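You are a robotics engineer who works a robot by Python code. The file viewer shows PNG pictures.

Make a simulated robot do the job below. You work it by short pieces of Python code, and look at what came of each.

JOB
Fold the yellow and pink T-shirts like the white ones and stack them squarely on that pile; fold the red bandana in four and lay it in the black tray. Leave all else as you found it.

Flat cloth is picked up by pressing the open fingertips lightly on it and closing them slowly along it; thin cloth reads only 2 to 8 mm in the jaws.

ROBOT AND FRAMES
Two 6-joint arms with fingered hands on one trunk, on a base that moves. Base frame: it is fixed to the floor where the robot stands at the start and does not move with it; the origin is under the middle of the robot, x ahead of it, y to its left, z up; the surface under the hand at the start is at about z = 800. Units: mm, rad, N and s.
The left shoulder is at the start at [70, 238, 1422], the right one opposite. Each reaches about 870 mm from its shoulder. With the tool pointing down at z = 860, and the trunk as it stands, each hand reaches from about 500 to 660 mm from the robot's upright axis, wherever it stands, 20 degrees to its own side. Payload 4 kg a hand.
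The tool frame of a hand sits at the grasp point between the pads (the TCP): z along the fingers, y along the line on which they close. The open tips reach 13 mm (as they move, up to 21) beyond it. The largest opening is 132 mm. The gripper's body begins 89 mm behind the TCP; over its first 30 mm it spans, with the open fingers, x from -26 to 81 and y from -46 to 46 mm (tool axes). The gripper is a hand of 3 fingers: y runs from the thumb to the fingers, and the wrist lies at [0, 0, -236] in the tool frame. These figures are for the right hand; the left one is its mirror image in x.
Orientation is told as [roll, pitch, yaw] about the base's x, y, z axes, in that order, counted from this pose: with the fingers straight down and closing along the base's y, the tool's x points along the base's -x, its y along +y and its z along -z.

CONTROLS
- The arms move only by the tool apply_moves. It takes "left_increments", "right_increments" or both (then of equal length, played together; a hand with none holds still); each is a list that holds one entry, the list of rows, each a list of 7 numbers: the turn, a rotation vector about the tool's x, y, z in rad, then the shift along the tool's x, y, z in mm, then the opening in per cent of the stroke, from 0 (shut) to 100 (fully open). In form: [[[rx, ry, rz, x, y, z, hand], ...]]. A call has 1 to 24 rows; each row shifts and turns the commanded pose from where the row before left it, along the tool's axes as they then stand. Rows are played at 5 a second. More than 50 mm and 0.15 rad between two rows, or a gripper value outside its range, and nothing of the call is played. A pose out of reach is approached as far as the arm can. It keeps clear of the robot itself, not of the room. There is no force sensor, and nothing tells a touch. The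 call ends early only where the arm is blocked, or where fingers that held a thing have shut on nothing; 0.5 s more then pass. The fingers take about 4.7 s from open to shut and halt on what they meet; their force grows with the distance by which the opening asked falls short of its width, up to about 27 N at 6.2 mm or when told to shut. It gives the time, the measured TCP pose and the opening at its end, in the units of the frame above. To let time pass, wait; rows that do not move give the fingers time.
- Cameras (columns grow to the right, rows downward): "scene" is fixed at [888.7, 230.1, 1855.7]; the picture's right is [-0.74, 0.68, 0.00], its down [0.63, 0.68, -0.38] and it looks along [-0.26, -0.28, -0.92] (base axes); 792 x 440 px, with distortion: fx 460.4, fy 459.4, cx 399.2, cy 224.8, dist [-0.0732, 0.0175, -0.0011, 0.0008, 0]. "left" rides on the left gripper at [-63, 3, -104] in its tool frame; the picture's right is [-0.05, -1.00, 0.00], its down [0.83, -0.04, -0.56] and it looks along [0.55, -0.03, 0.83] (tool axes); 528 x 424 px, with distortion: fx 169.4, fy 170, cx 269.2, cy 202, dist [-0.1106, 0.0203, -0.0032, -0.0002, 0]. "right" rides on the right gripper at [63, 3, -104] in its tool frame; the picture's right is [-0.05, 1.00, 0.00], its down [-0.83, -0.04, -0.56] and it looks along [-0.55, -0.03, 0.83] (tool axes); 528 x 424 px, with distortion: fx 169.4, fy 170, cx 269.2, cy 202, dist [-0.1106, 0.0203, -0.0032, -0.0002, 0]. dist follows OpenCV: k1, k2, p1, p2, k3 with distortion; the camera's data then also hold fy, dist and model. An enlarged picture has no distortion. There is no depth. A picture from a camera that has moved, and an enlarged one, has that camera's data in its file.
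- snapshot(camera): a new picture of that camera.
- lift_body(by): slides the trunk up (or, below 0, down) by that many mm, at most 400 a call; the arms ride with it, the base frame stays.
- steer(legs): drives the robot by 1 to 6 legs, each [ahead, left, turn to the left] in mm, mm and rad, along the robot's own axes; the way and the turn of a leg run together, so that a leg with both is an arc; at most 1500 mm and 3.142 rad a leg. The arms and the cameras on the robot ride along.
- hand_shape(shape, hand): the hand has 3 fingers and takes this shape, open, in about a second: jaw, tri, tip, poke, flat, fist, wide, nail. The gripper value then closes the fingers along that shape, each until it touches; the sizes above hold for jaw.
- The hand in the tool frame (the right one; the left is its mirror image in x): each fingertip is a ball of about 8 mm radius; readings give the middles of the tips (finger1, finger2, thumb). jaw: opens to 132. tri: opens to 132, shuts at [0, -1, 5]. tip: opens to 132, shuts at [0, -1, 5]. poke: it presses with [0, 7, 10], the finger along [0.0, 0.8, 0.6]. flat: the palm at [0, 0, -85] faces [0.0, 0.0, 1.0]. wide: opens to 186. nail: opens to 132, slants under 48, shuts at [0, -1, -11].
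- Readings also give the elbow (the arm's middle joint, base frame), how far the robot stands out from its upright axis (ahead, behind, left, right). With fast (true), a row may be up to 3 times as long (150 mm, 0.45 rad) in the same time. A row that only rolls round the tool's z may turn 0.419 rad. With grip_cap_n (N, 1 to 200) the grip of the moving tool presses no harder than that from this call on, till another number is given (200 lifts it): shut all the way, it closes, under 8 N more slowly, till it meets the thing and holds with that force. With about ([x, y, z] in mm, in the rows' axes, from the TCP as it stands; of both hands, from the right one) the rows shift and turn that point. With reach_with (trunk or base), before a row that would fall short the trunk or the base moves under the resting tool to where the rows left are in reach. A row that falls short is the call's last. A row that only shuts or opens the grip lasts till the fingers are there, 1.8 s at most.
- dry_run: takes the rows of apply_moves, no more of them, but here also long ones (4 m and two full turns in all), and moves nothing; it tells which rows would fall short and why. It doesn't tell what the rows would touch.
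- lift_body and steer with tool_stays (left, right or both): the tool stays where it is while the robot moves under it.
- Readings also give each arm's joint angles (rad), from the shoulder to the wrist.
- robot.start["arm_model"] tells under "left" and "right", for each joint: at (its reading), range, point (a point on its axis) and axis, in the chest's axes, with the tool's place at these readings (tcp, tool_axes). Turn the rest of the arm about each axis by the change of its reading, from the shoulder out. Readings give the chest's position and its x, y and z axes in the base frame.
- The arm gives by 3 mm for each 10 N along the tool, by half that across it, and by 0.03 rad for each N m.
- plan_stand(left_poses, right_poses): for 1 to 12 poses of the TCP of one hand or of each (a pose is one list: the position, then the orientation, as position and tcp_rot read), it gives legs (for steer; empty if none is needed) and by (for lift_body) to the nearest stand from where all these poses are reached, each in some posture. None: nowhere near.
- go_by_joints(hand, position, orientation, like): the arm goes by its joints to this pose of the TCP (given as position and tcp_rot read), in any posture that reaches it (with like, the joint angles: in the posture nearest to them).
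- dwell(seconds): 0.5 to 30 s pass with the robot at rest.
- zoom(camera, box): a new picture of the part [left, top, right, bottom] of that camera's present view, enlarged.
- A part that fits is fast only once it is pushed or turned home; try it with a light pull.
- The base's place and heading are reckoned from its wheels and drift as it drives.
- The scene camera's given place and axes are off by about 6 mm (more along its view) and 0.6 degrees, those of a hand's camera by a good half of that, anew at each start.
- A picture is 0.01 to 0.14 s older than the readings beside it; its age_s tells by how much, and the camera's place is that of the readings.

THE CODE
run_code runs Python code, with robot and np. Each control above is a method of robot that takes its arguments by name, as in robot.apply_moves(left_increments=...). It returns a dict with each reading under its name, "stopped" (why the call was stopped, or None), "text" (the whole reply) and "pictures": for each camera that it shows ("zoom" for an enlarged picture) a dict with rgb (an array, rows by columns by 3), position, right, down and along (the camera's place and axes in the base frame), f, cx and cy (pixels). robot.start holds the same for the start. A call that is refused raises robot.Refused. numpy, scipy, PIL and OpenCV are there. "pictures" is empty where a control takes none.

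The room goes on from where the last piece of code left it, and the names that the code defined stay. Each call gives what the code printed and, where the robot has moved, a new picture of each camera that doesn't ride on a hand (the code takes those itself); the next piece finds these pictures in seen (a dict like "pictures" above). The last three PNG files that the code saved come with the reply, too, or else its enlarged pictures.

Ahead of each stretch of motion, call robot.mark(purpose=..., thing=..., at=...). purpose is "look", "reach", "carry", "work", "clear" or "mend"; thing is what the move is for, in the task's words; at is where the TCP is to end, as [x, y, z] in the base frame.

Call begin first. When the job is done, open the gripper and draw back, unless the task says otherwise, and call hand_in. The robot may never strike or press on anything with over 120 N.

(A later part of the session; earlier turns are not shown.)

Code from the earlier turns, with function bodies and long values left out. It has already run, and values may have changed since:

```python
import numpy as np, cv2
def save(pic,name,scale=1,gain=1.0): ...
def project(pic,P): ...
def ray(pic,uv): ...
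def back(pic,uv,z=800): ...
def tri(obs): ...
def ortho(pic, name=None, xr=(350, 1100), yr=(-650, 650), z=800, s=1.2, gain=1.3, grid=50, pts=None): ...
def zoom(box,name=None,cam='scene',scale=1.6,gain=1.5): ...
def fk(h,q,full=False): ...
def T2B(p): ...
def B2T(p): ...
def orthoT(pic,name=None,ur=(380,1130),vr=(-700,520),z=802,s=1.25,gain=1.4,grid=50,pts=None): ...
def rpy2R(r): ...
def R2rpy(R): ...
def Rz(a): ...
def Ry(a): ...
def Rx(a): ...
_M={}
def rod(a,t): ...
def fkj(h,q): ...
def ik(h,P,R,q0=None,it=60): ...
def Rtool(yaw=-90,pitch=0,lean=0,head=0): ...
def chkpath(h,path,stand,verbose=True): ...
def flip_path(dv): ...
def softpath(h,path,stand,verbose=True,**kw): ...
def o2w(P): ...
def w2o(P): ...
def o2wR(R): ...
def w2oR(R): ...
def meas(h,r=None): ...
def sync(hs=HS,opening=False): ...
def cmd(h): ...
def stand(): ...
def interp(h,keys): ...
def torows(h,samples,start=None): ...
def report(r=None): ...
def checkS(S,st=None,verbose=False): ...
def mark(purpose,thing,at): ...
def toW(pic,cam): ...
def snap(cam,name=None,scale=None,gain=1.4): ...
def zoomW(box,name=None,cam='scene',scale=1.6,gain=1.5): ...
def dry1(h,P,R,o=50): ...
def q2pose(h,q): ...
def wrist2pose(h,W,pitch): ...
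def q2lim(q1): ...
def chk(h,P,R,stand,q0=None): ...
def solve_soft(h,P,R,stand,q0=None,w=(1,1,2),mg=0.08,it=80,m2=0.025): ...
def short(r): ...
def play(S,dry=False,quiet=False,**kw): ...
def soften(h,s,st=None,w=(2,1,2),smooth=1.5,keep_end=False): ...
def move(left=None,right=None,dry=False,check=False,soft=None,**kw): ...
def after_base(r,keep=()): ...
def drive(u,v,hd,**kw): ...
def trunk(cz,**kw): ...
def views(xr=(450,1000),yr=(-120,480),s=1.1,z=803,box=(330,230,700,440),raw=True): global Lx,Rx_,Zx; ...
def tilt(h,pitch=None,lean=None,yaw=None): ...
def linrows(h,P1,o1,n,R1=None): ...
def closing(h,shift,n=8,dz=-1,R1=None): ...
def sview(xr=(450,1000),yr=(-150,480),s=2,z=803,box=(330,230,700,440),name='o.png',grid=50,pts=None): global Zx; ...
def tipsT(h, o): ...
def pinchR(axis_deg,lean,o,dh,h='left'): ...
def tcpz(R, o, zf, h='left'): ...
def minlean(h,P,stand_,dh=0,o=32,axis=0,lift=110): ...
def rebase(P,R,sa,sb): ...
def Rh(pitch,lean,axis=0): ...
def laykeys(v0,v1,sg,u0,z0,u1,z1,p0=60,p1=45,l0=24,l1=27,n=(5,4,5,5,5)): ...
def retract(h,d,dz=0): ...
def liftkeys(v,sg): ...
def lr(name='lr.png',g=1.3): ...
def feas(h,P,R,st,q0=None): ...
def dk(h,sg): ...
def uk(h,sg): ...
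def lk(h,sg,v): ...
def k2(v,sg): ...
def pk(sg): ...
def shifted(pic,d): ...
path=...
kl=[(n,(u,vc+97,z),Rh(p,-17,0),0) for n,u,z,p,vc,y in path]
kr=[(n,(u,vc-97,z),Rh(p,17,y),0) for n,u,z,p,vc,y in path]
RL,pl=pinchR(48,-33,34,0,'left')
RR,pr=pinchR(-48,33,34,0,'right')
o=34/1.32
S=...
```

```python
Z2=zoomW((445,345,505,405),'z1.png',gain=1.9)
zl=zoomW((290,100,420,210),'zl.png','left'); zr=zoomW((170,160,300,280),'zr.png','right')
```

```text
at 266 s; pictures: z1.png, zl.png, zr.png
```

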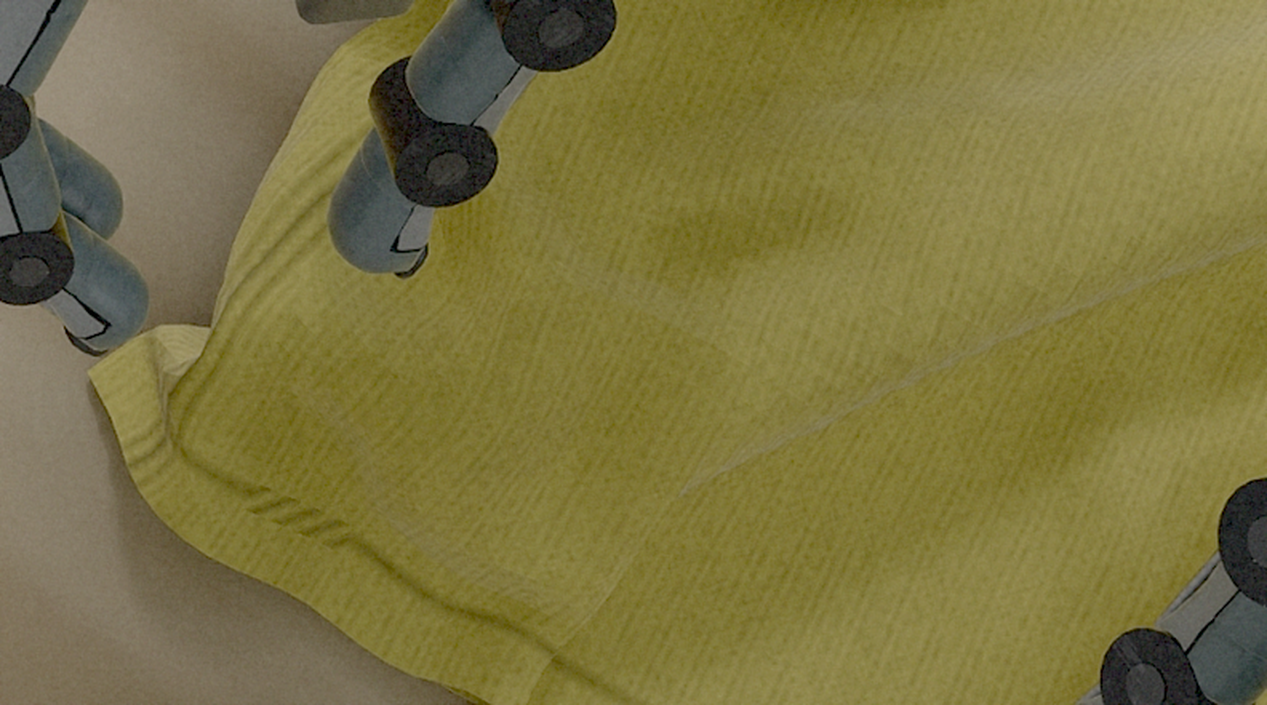

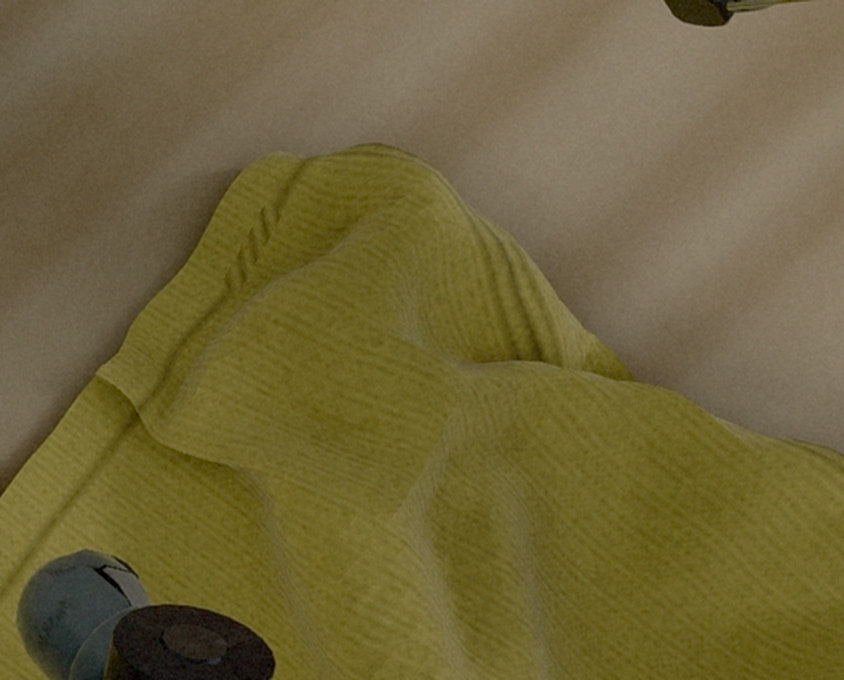

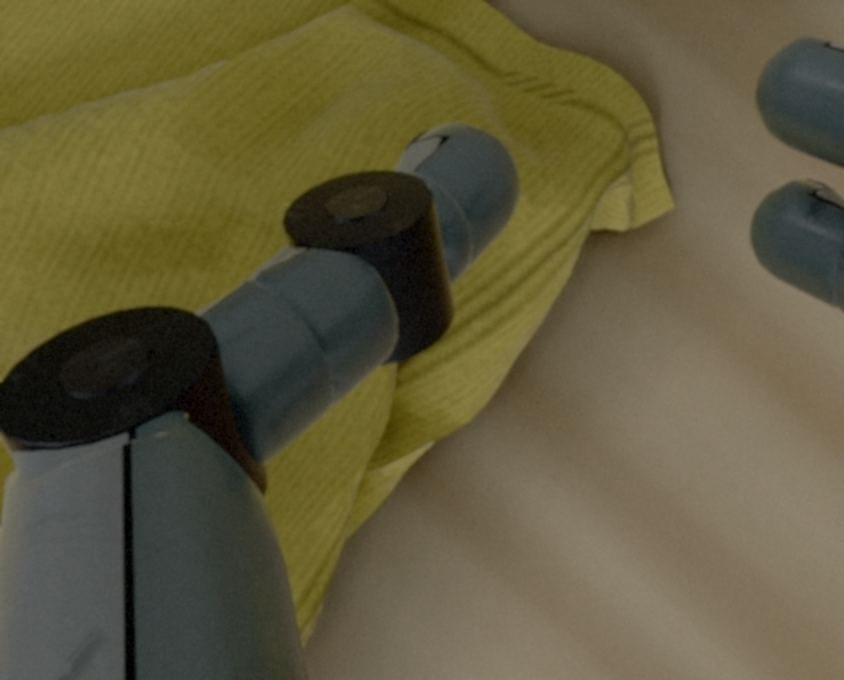

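```python
RL,pl=pinchR(52,-32,34,-2,'left'); RR,pr=pinchR(-52,32,34,-2,'right')
zl_=tcpz(RL,34,806.5,'left'); zr_=tcpz(RR,34,808,'right')
PL=np.array([788,279,zl_]); PR=np.array([806,102,zr_])
mark('mend','yellow T-shirt',PL)
S=move(left=[(7,PL,RL,o)],right=[(7,PR,RR,o)],soft=True,check=True)
for h in S:
    P,R,_=S[h][-1]; print(P+tipsT(h,34)@R.T)
play(S)
Lx=snap('left');Rx_=snap('right');Zx=zoomW((420,330,560,440),'z1.png'); lr()
```

```text
left rows 7 max step 18.2 0.028 max dq 0.06 margin (np.float64(0.03), 2, [0.13, -0.13, 0.0, 1.39, 0.39, -0.96, 0.63])
right rows 7 max step 18.1 0.016 max dq 0.08 margin (np.float64(0.03), 5, [0.22, -0.13, 0.0, 1.15, 0.38, -0.81, 0.65])
[[800.04 302.78 810.62]
 [813.56 290.03 825.81]
 [773.42 258.03 815.75]]
[[831.62  91.16 827.46]
 [818.52  78.64 811.72]
 [791.22 122.89 817.54]]
l [788.6 278.7 821.3] err [ 0.6 -0.3  0.9] rot [ 0.   -0.01  0.  ] open 33.8 tips [[-11.6, 25.4, 4.7], [12.2, 25.2, 5.9], [-0.1, -25.9, 4.1]]
r [806.3 101.5 821.8] err [ 0.3 -0.5 -0.1] rot [-0.  0. -0.] open 33.5 tips [[11.4, 25.4, 5.2], [-12.9, 24.8, 5.1], [0.3, -26.0, 4.1]]
stand [ 209.1  183.4    0.3 1402. ] t 268.6 stopped None
at 269 s; pictures: scene, z1.png, lr.png
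```

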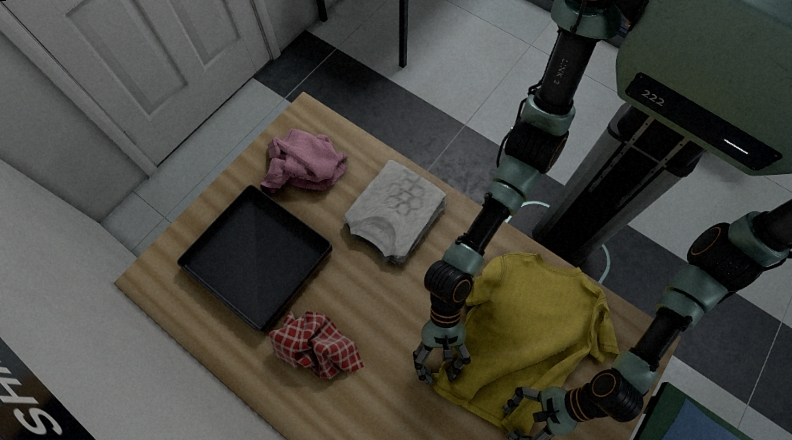

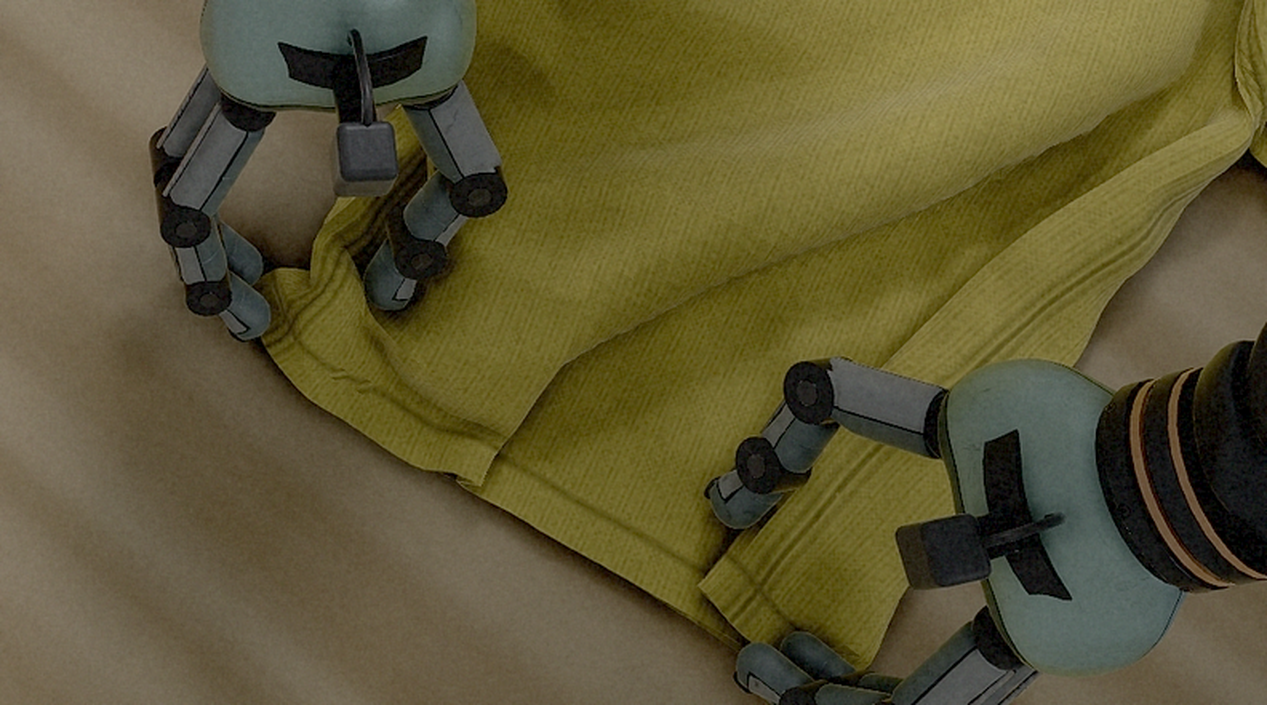

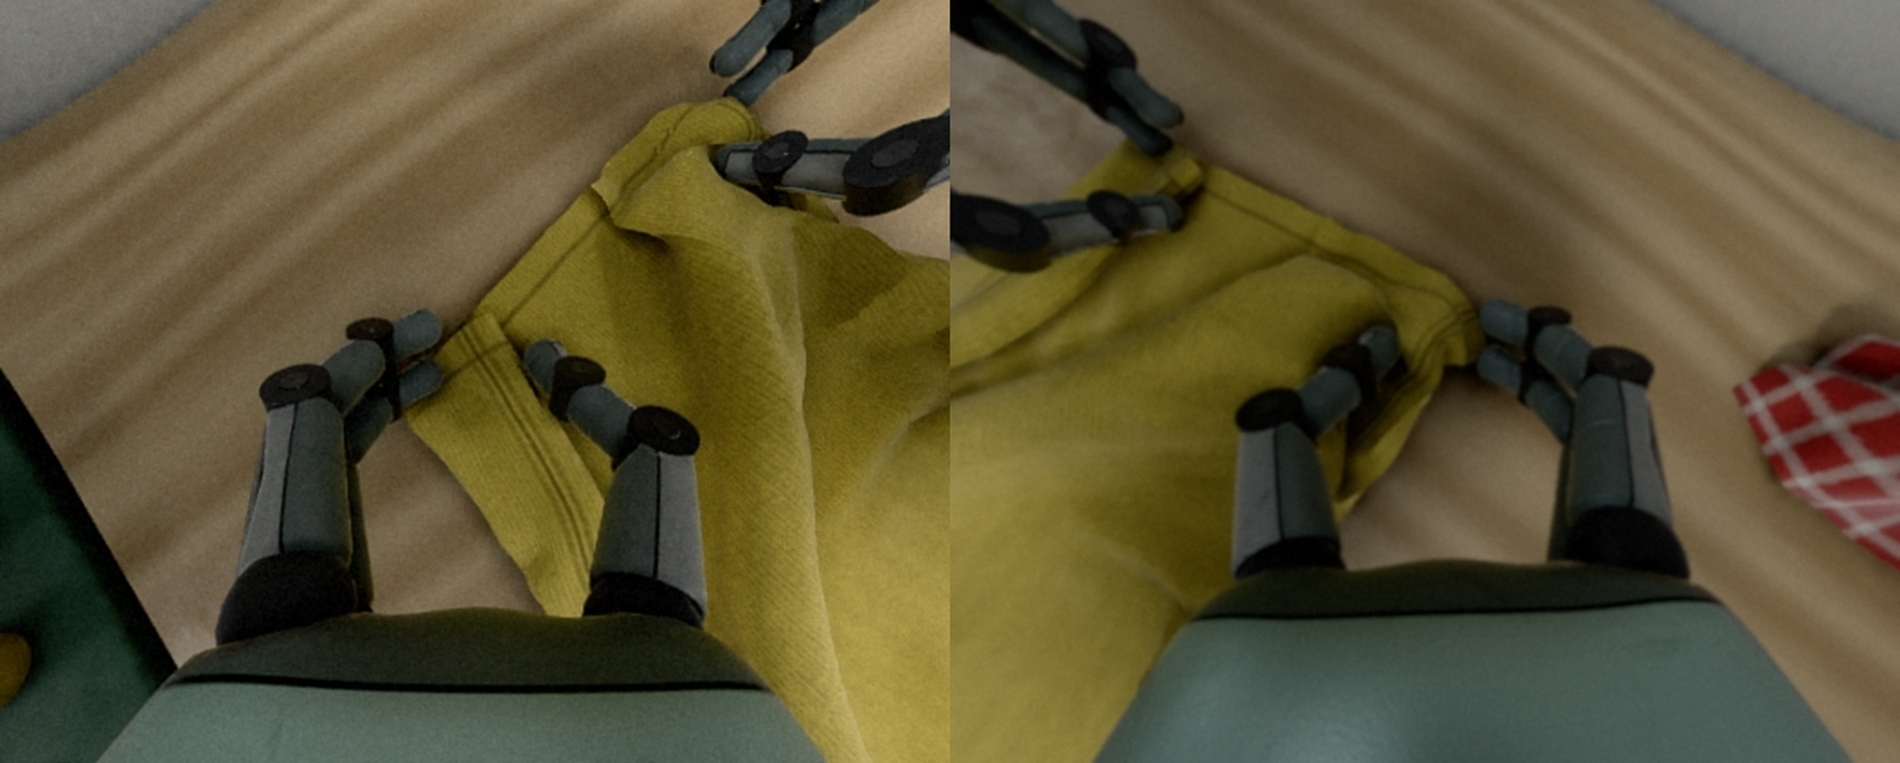

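```python
S={'left':closing('left',(5,7),7,dz=1),'right':closing('right',(-3,4),7,dz=-1)}
checkS(S); play(S)
S=move(left=[(7,(810,305,885),pinchR(60,-30,10,0,'left')[0],0)],right=[(7,(818,60,885),pinchR(-60,30,10,0,'right')[0],0)],soft=True,check=True); play(S)
Lx=snap('left');Rx_=snap('right');Zx=zoomW((400,260,640,440),'z1.png'); lr()
```

```text
left rows 9 max step 1.2 0.0 max dq 0.0 margin (np.float64(0.04), 1, [0.18, -0.12, 0.0, 1.19, 0.37, -0.82, 0.65])
right rows 9 max step 0.7 0.0 max dq 0.0 margin (np.float64(0.03), 8, [0.22, -0.13, 0.0, 1.11, 0.4, -0.78, 0.63])
l [793.  285.5 821.8] err [-0.  -0.5  0.4] rot [-0. -0.  0.] open 4.1 tips [[-12.2, 2.0, 2.2], [11.8, 4.8, 3.7], [0.0, -1.9, -1.2]]
r [803.6 106.5 821. ] err [0.6 0.5 0.1] rot [-0.  0. -0.] open 10.3 tips [[11.8, 7.7, 2.9], [-11.3, 9.5, 3.1], [0.2, -7.0, 1.3]]
stand [ 209.   183.4    0.3 1401.9] t 271.0 stopped None
left rows 7 max step 12.9 0.031 max dq 0.05 margin (np.float64(0.02), 5, [0.12, -0.14, 0.0, 1.41, 0.24, -0.84, 0.76])
right rows 7 max step 15.1 0.037 max dq 0.06 margin (np.float64(0.03), 5, [0.14, -0.13, 0.0, 1.39, 0.2, -0.85, 0.8])
l [810.4 304.7 884.4] err [ 0.4 -0.3 -0.6] rot [-0.  0.  0.] open 1.1 tips [[-12.2, 2.0, 2.2], [11.8, 4.6, 2.4], [-0.2, -0.2, -0.6]]
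r [818.6  60.3 885.1] err [0.6 0.3 0.1] rot [-0.  0. -0.] open 9.2 tips [[12.4, 7.2, 3.1], [-12.0, 9.1, 3.5], [0.2, -7.0, 1.3]]
stand [ 209.   183.4    0.3 1401.9] t 273.1 stopped None
at 273 s; pictures: scene, z1.png, lr.png
```

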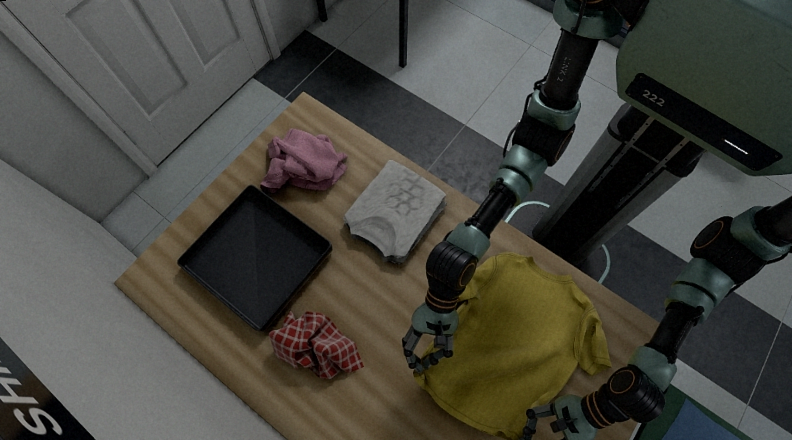

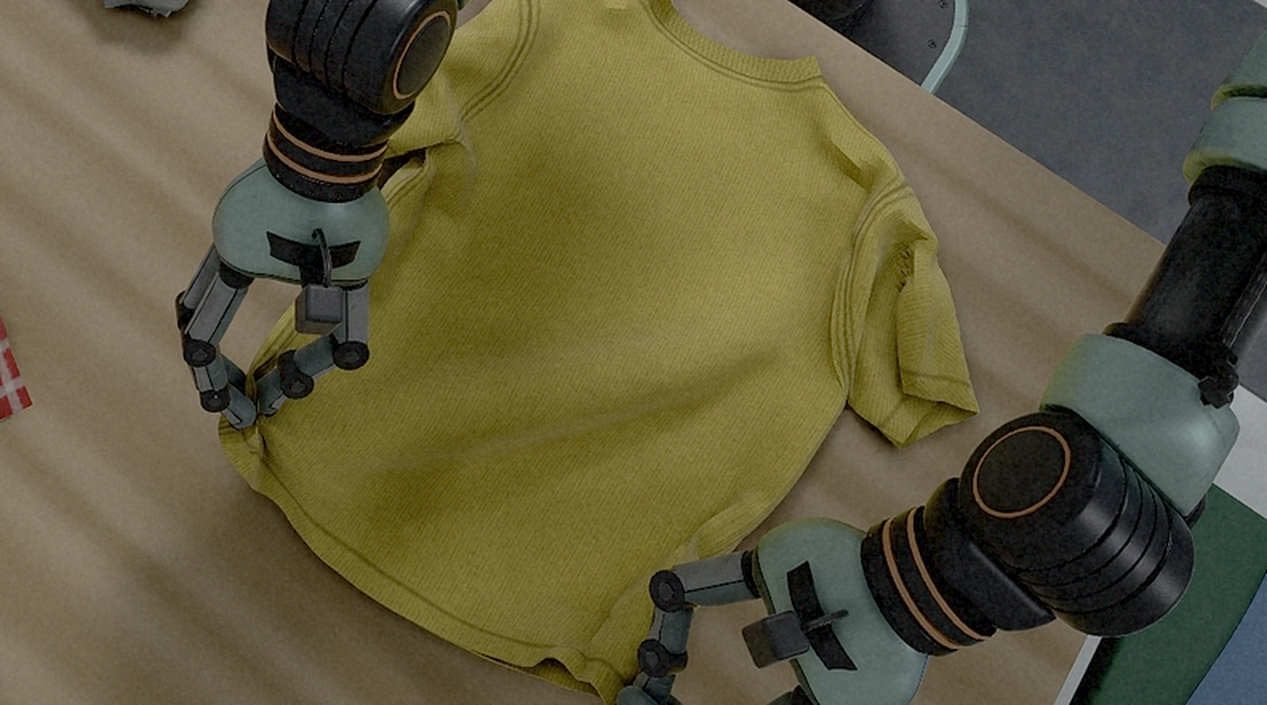

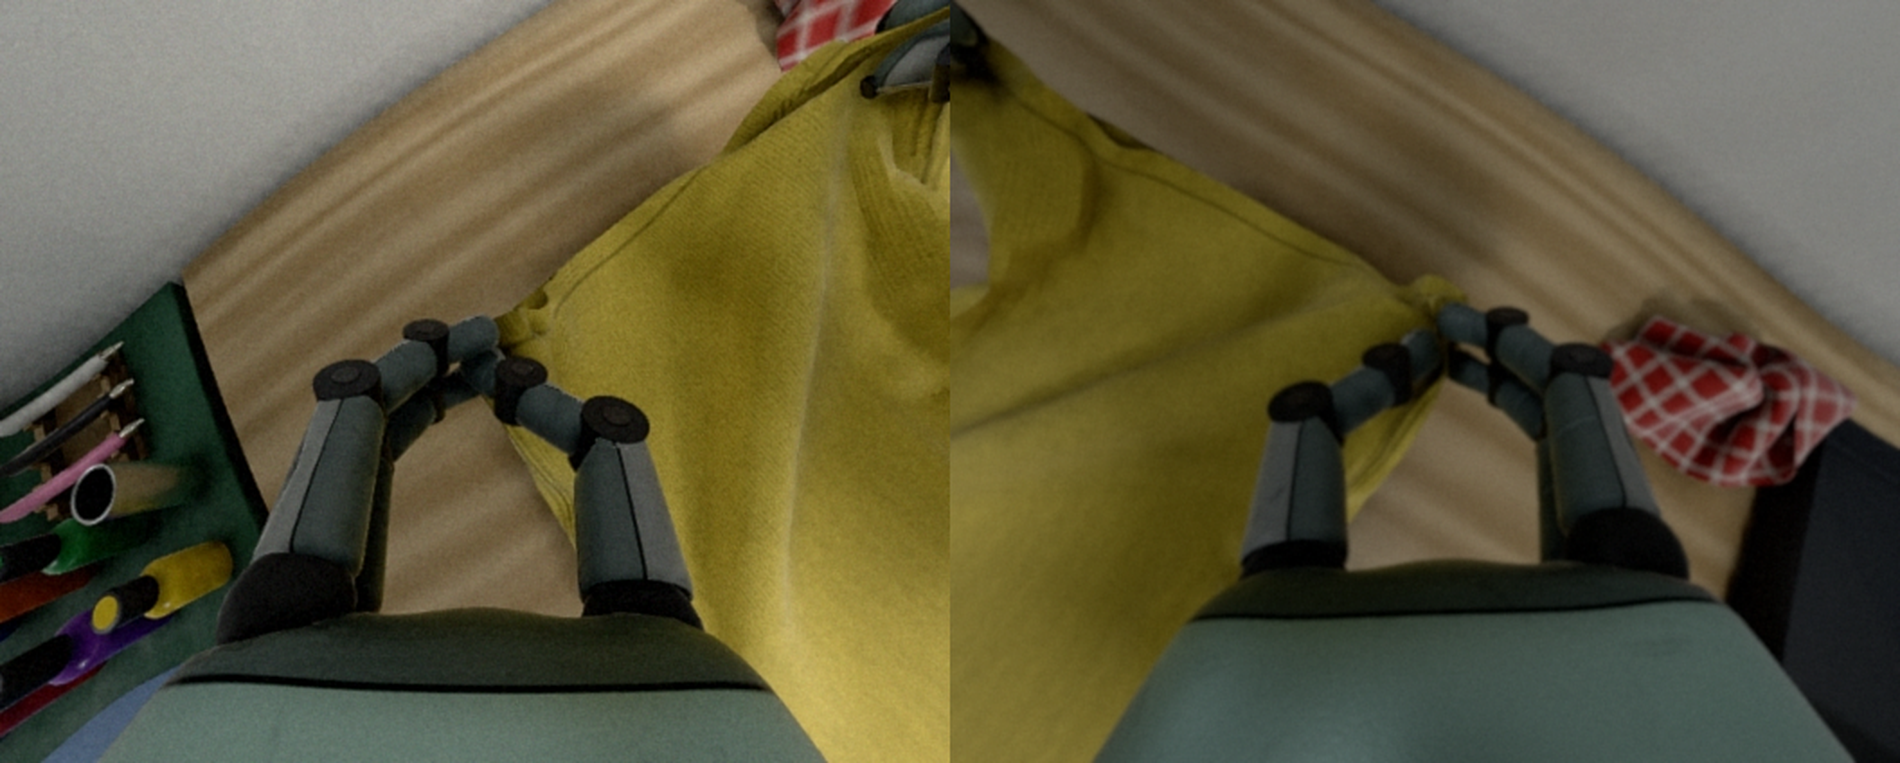

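```python
mark('work','yellow T-shirt',(872,332,828))
S=move(left=[(5,(835,328,875),Rh(8,-32,70),0),(6,(872,332,828),Rh(5,-35,75),0)],right=[(5,(838,28,875),Rh(8,32,-70),0),(6,(874,24,828),Rh(5,35,-75),0)],soft=True,check=True); play(S)
views(xr=(420,940),yr=(-80,440),s=1.35,z=806,box=(390,230,660,440))
```

```text
left rows 11 max step 12.7 0.081 max dq 0.11 margin (np.float64(0.03), 7, [0.34, -0.13, 0.0, 1.09, 0.0, -0.82, 1.23])
right rows 11 max step 12.6 0.083 max dq 0.1 margin (np.float64(0.03), 1, [0.17, -0.13, 0.0, 1.39, 0.12, -0.9, 0.94])
l [872.5 331.7 828.2] err [ 0.5 -0.3  0.2] rot [ 0.  0. -0.] open 1.1 tips [[-12.2, 2.0, 2.2], [11.8, 4.6, 2.4], [-0.2, -0.2, -0.6]]
r [874.7  23.9 828. ] err [ 0.7 -0.1  0. ] rot [-0.  0. -0.] open 8.9 tips [[12.4, 7.2, 3.1], [-12.0, 9.1, 3.5], [0.2, -7.0, 1.3]]
stand [ 209.   183.4    0.3 1401.9] t 276.6 stopped None
at 277 s; pictures: scene, l.png, z1.png, o.png
```

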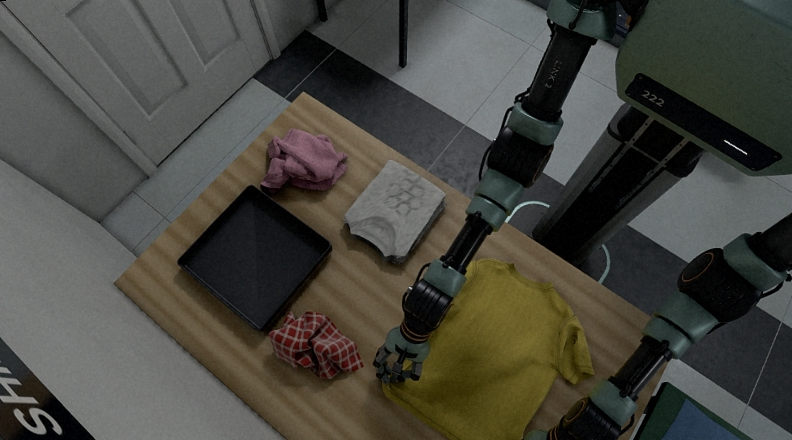

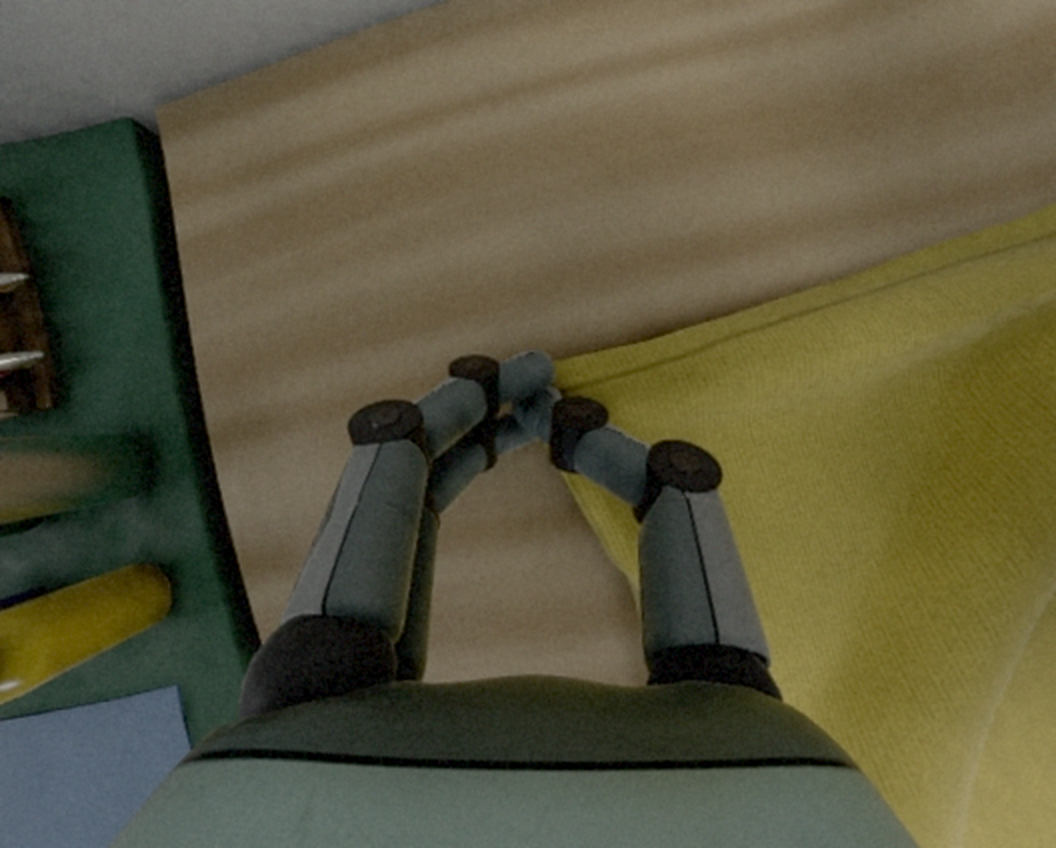

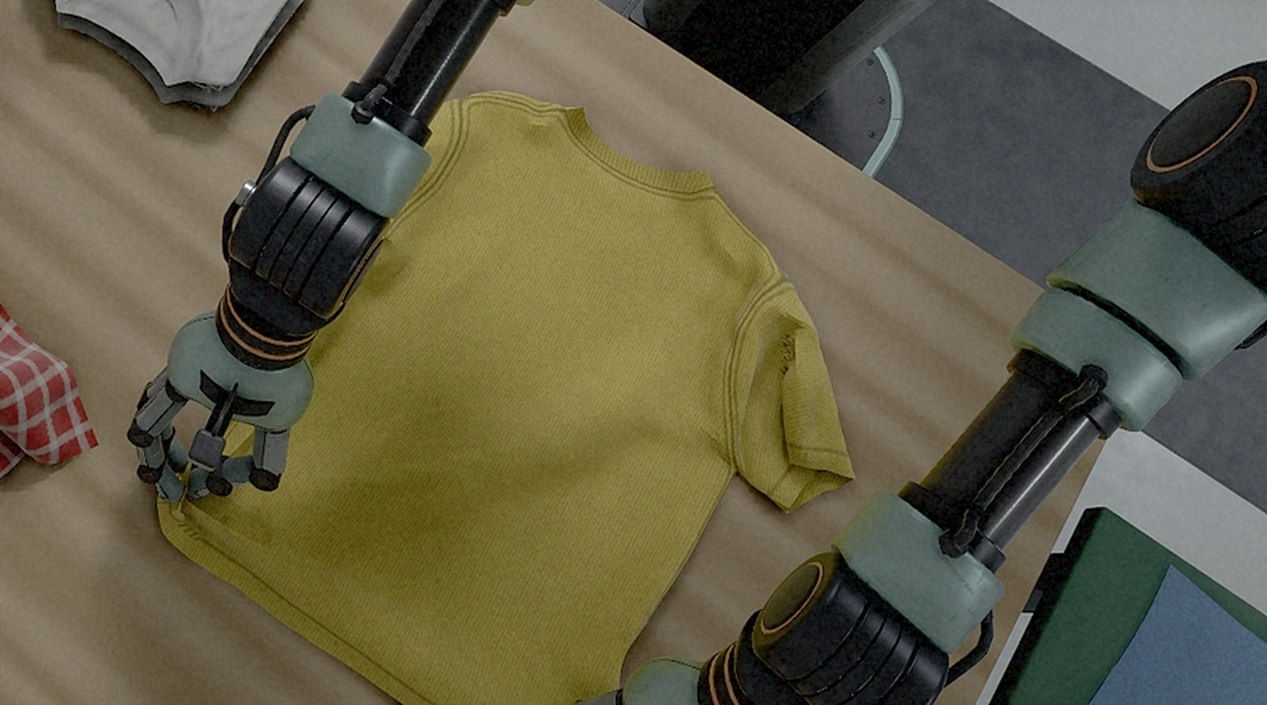

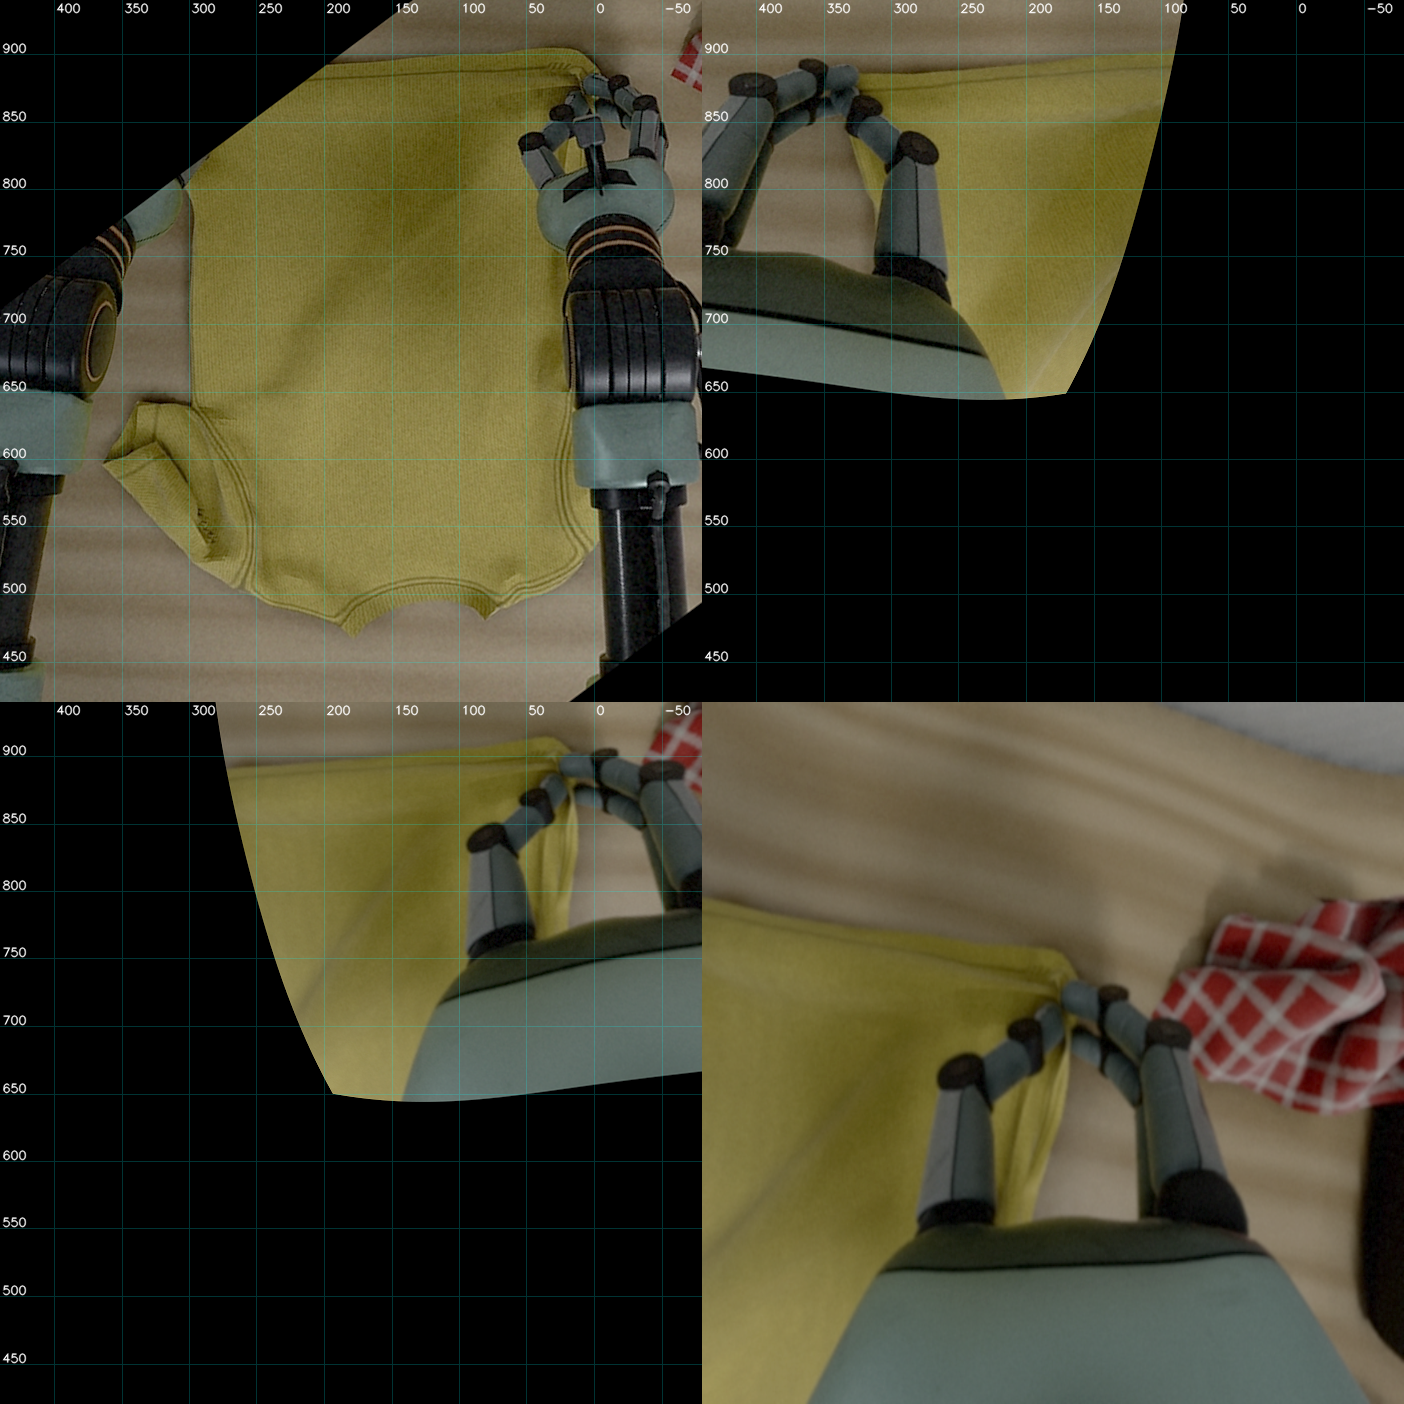

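```python
print(_M['left']['lo'],_M['left']['hi'])
mark('reach','yellow T-shirt',(610,365,905))
o=36/1.32
S=move(left=[(4,(872,336,820),None,20),(3,(850,350,865),Rh(3,-30,78),o),(6,(700,400,905),Rh(0,-8,82),o)],
       right=[(4,(874,20,820),None,22),(3,(852,8,865),Rh(3,30,-78),o),(6,(715,-20,905),Rh(0,8,-82),o)],soft=True,check=True); play(S)
drive(120,150,0.3)
views(xr=(440,960),yr=(-110,410),s=1.35,z=806,box=(380,220,650,440))
```

```text
[-1.15 -0.4   0.    0.03 -2.86 -2.01 -3.  ] [2.97 2.57 0.   2.51 2.86 2.01 3.  ]
left rows 13 max step 34.8 0.083 max dq 0.15 margin (np.float64(0.04), 7, [0.33, -0.12, 0.0, 1.24, -0.07, -1.11, 1.39])
right rows 13 max step 30.9 0.083 max dq 0.14 margin (np.float64(0.07), 9, [0.26, -0.09, 0.0, 1.44, -0.06, -1.39, 1.42])
l [700.5 400.3 905. ] err [ 0.5  0.3 -0. ] rot [-0. -0.  0.] open 34.8 tips [[-11.6, 25.3, 4.9], [13.0, 25.9, 4.5], [0.1, -27.1, 3.5]]
r [715.9 -19.7 905. ] err [ 0.9  0.3 -0. ] rot [ 0. -0.  0.] open 35.6 tips [[12.2, 26.3, 5.1], [-11.8, 25.8, 5.7], [0.5, -27.1, 4.3]]
stand [ 209.   183.4    0.3 1401.9] t 279.8 stopped None
l [613.5 365.6 905. ] err [0. 0. 0.] rot [0. 0. 0.] open 34.8 tips [[-11.6, 25.3, 4.9], [13.0, 25.9, 4.5], [0.1, -27.1, 3.5]]
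r [628.2 -53.9 905. ] err [0. 0. 0.] rot [0. 0. 0.] open 35.6 tips [[12.2, 26.3, 5.1], [-11.8, 25.8, 5.7], [0.5, -27.1, 4.3]]
stand [ 120.8  149.7    0.  1401.9] t 281.6 stopped None
at 282 s; pictures: scene, l.png, z1.png, o.png
```

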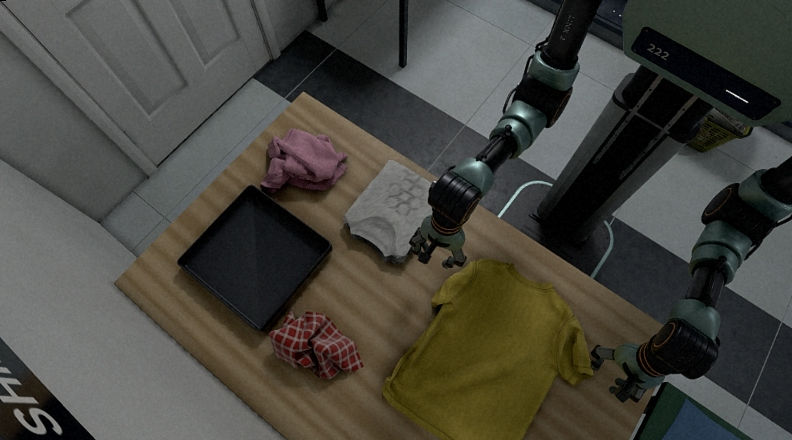

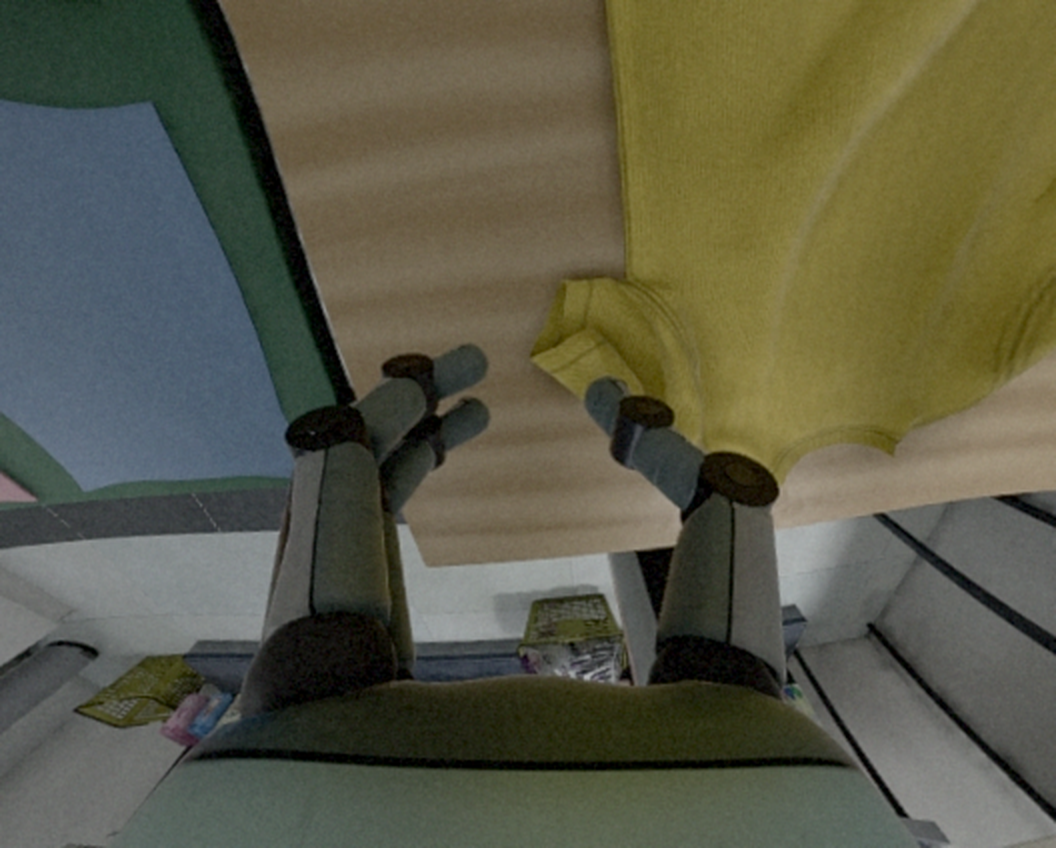

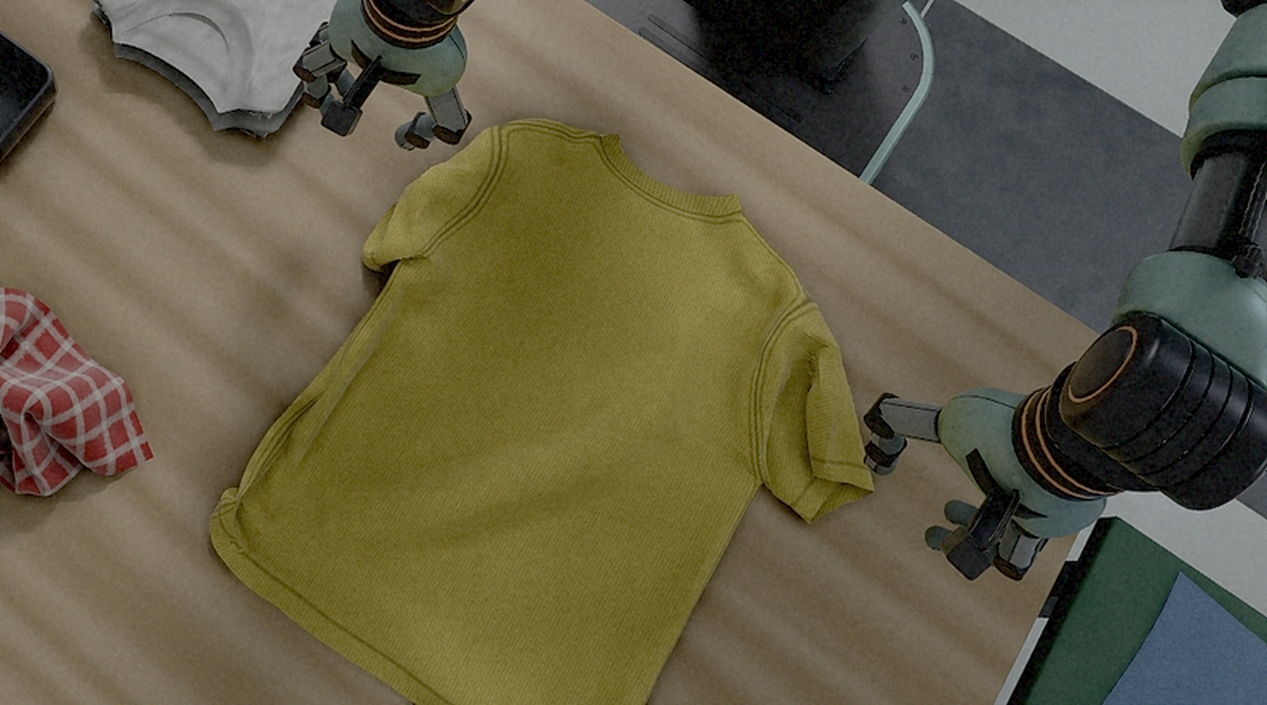

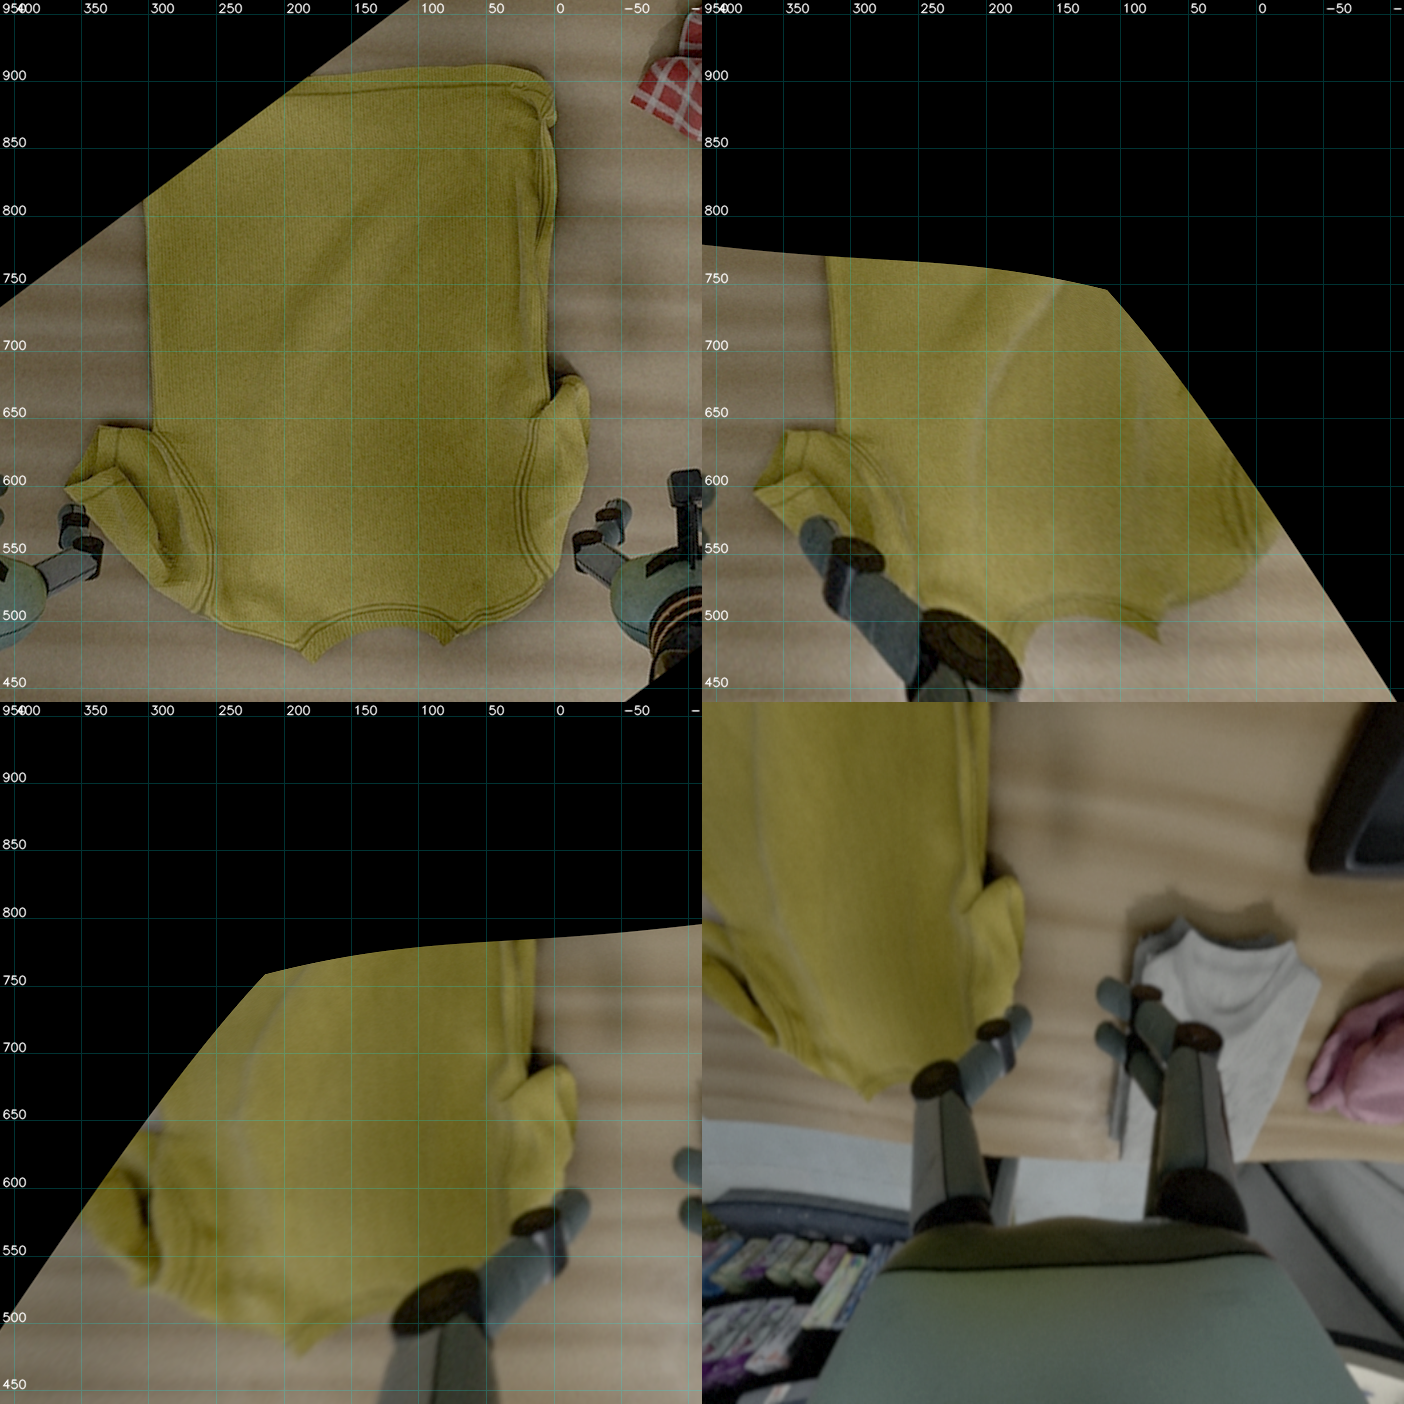

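```python
Z2=zoomW((415,255,495,330),'z1.png',gain=1.9)
zl=zoomW((250,120,370,240),'zl.png','left'); zr=zoomW((150,80,290,240),'zr.png','right')
```

```text
at 282 s; pictures: z1.png, zl.png, zr.png
```

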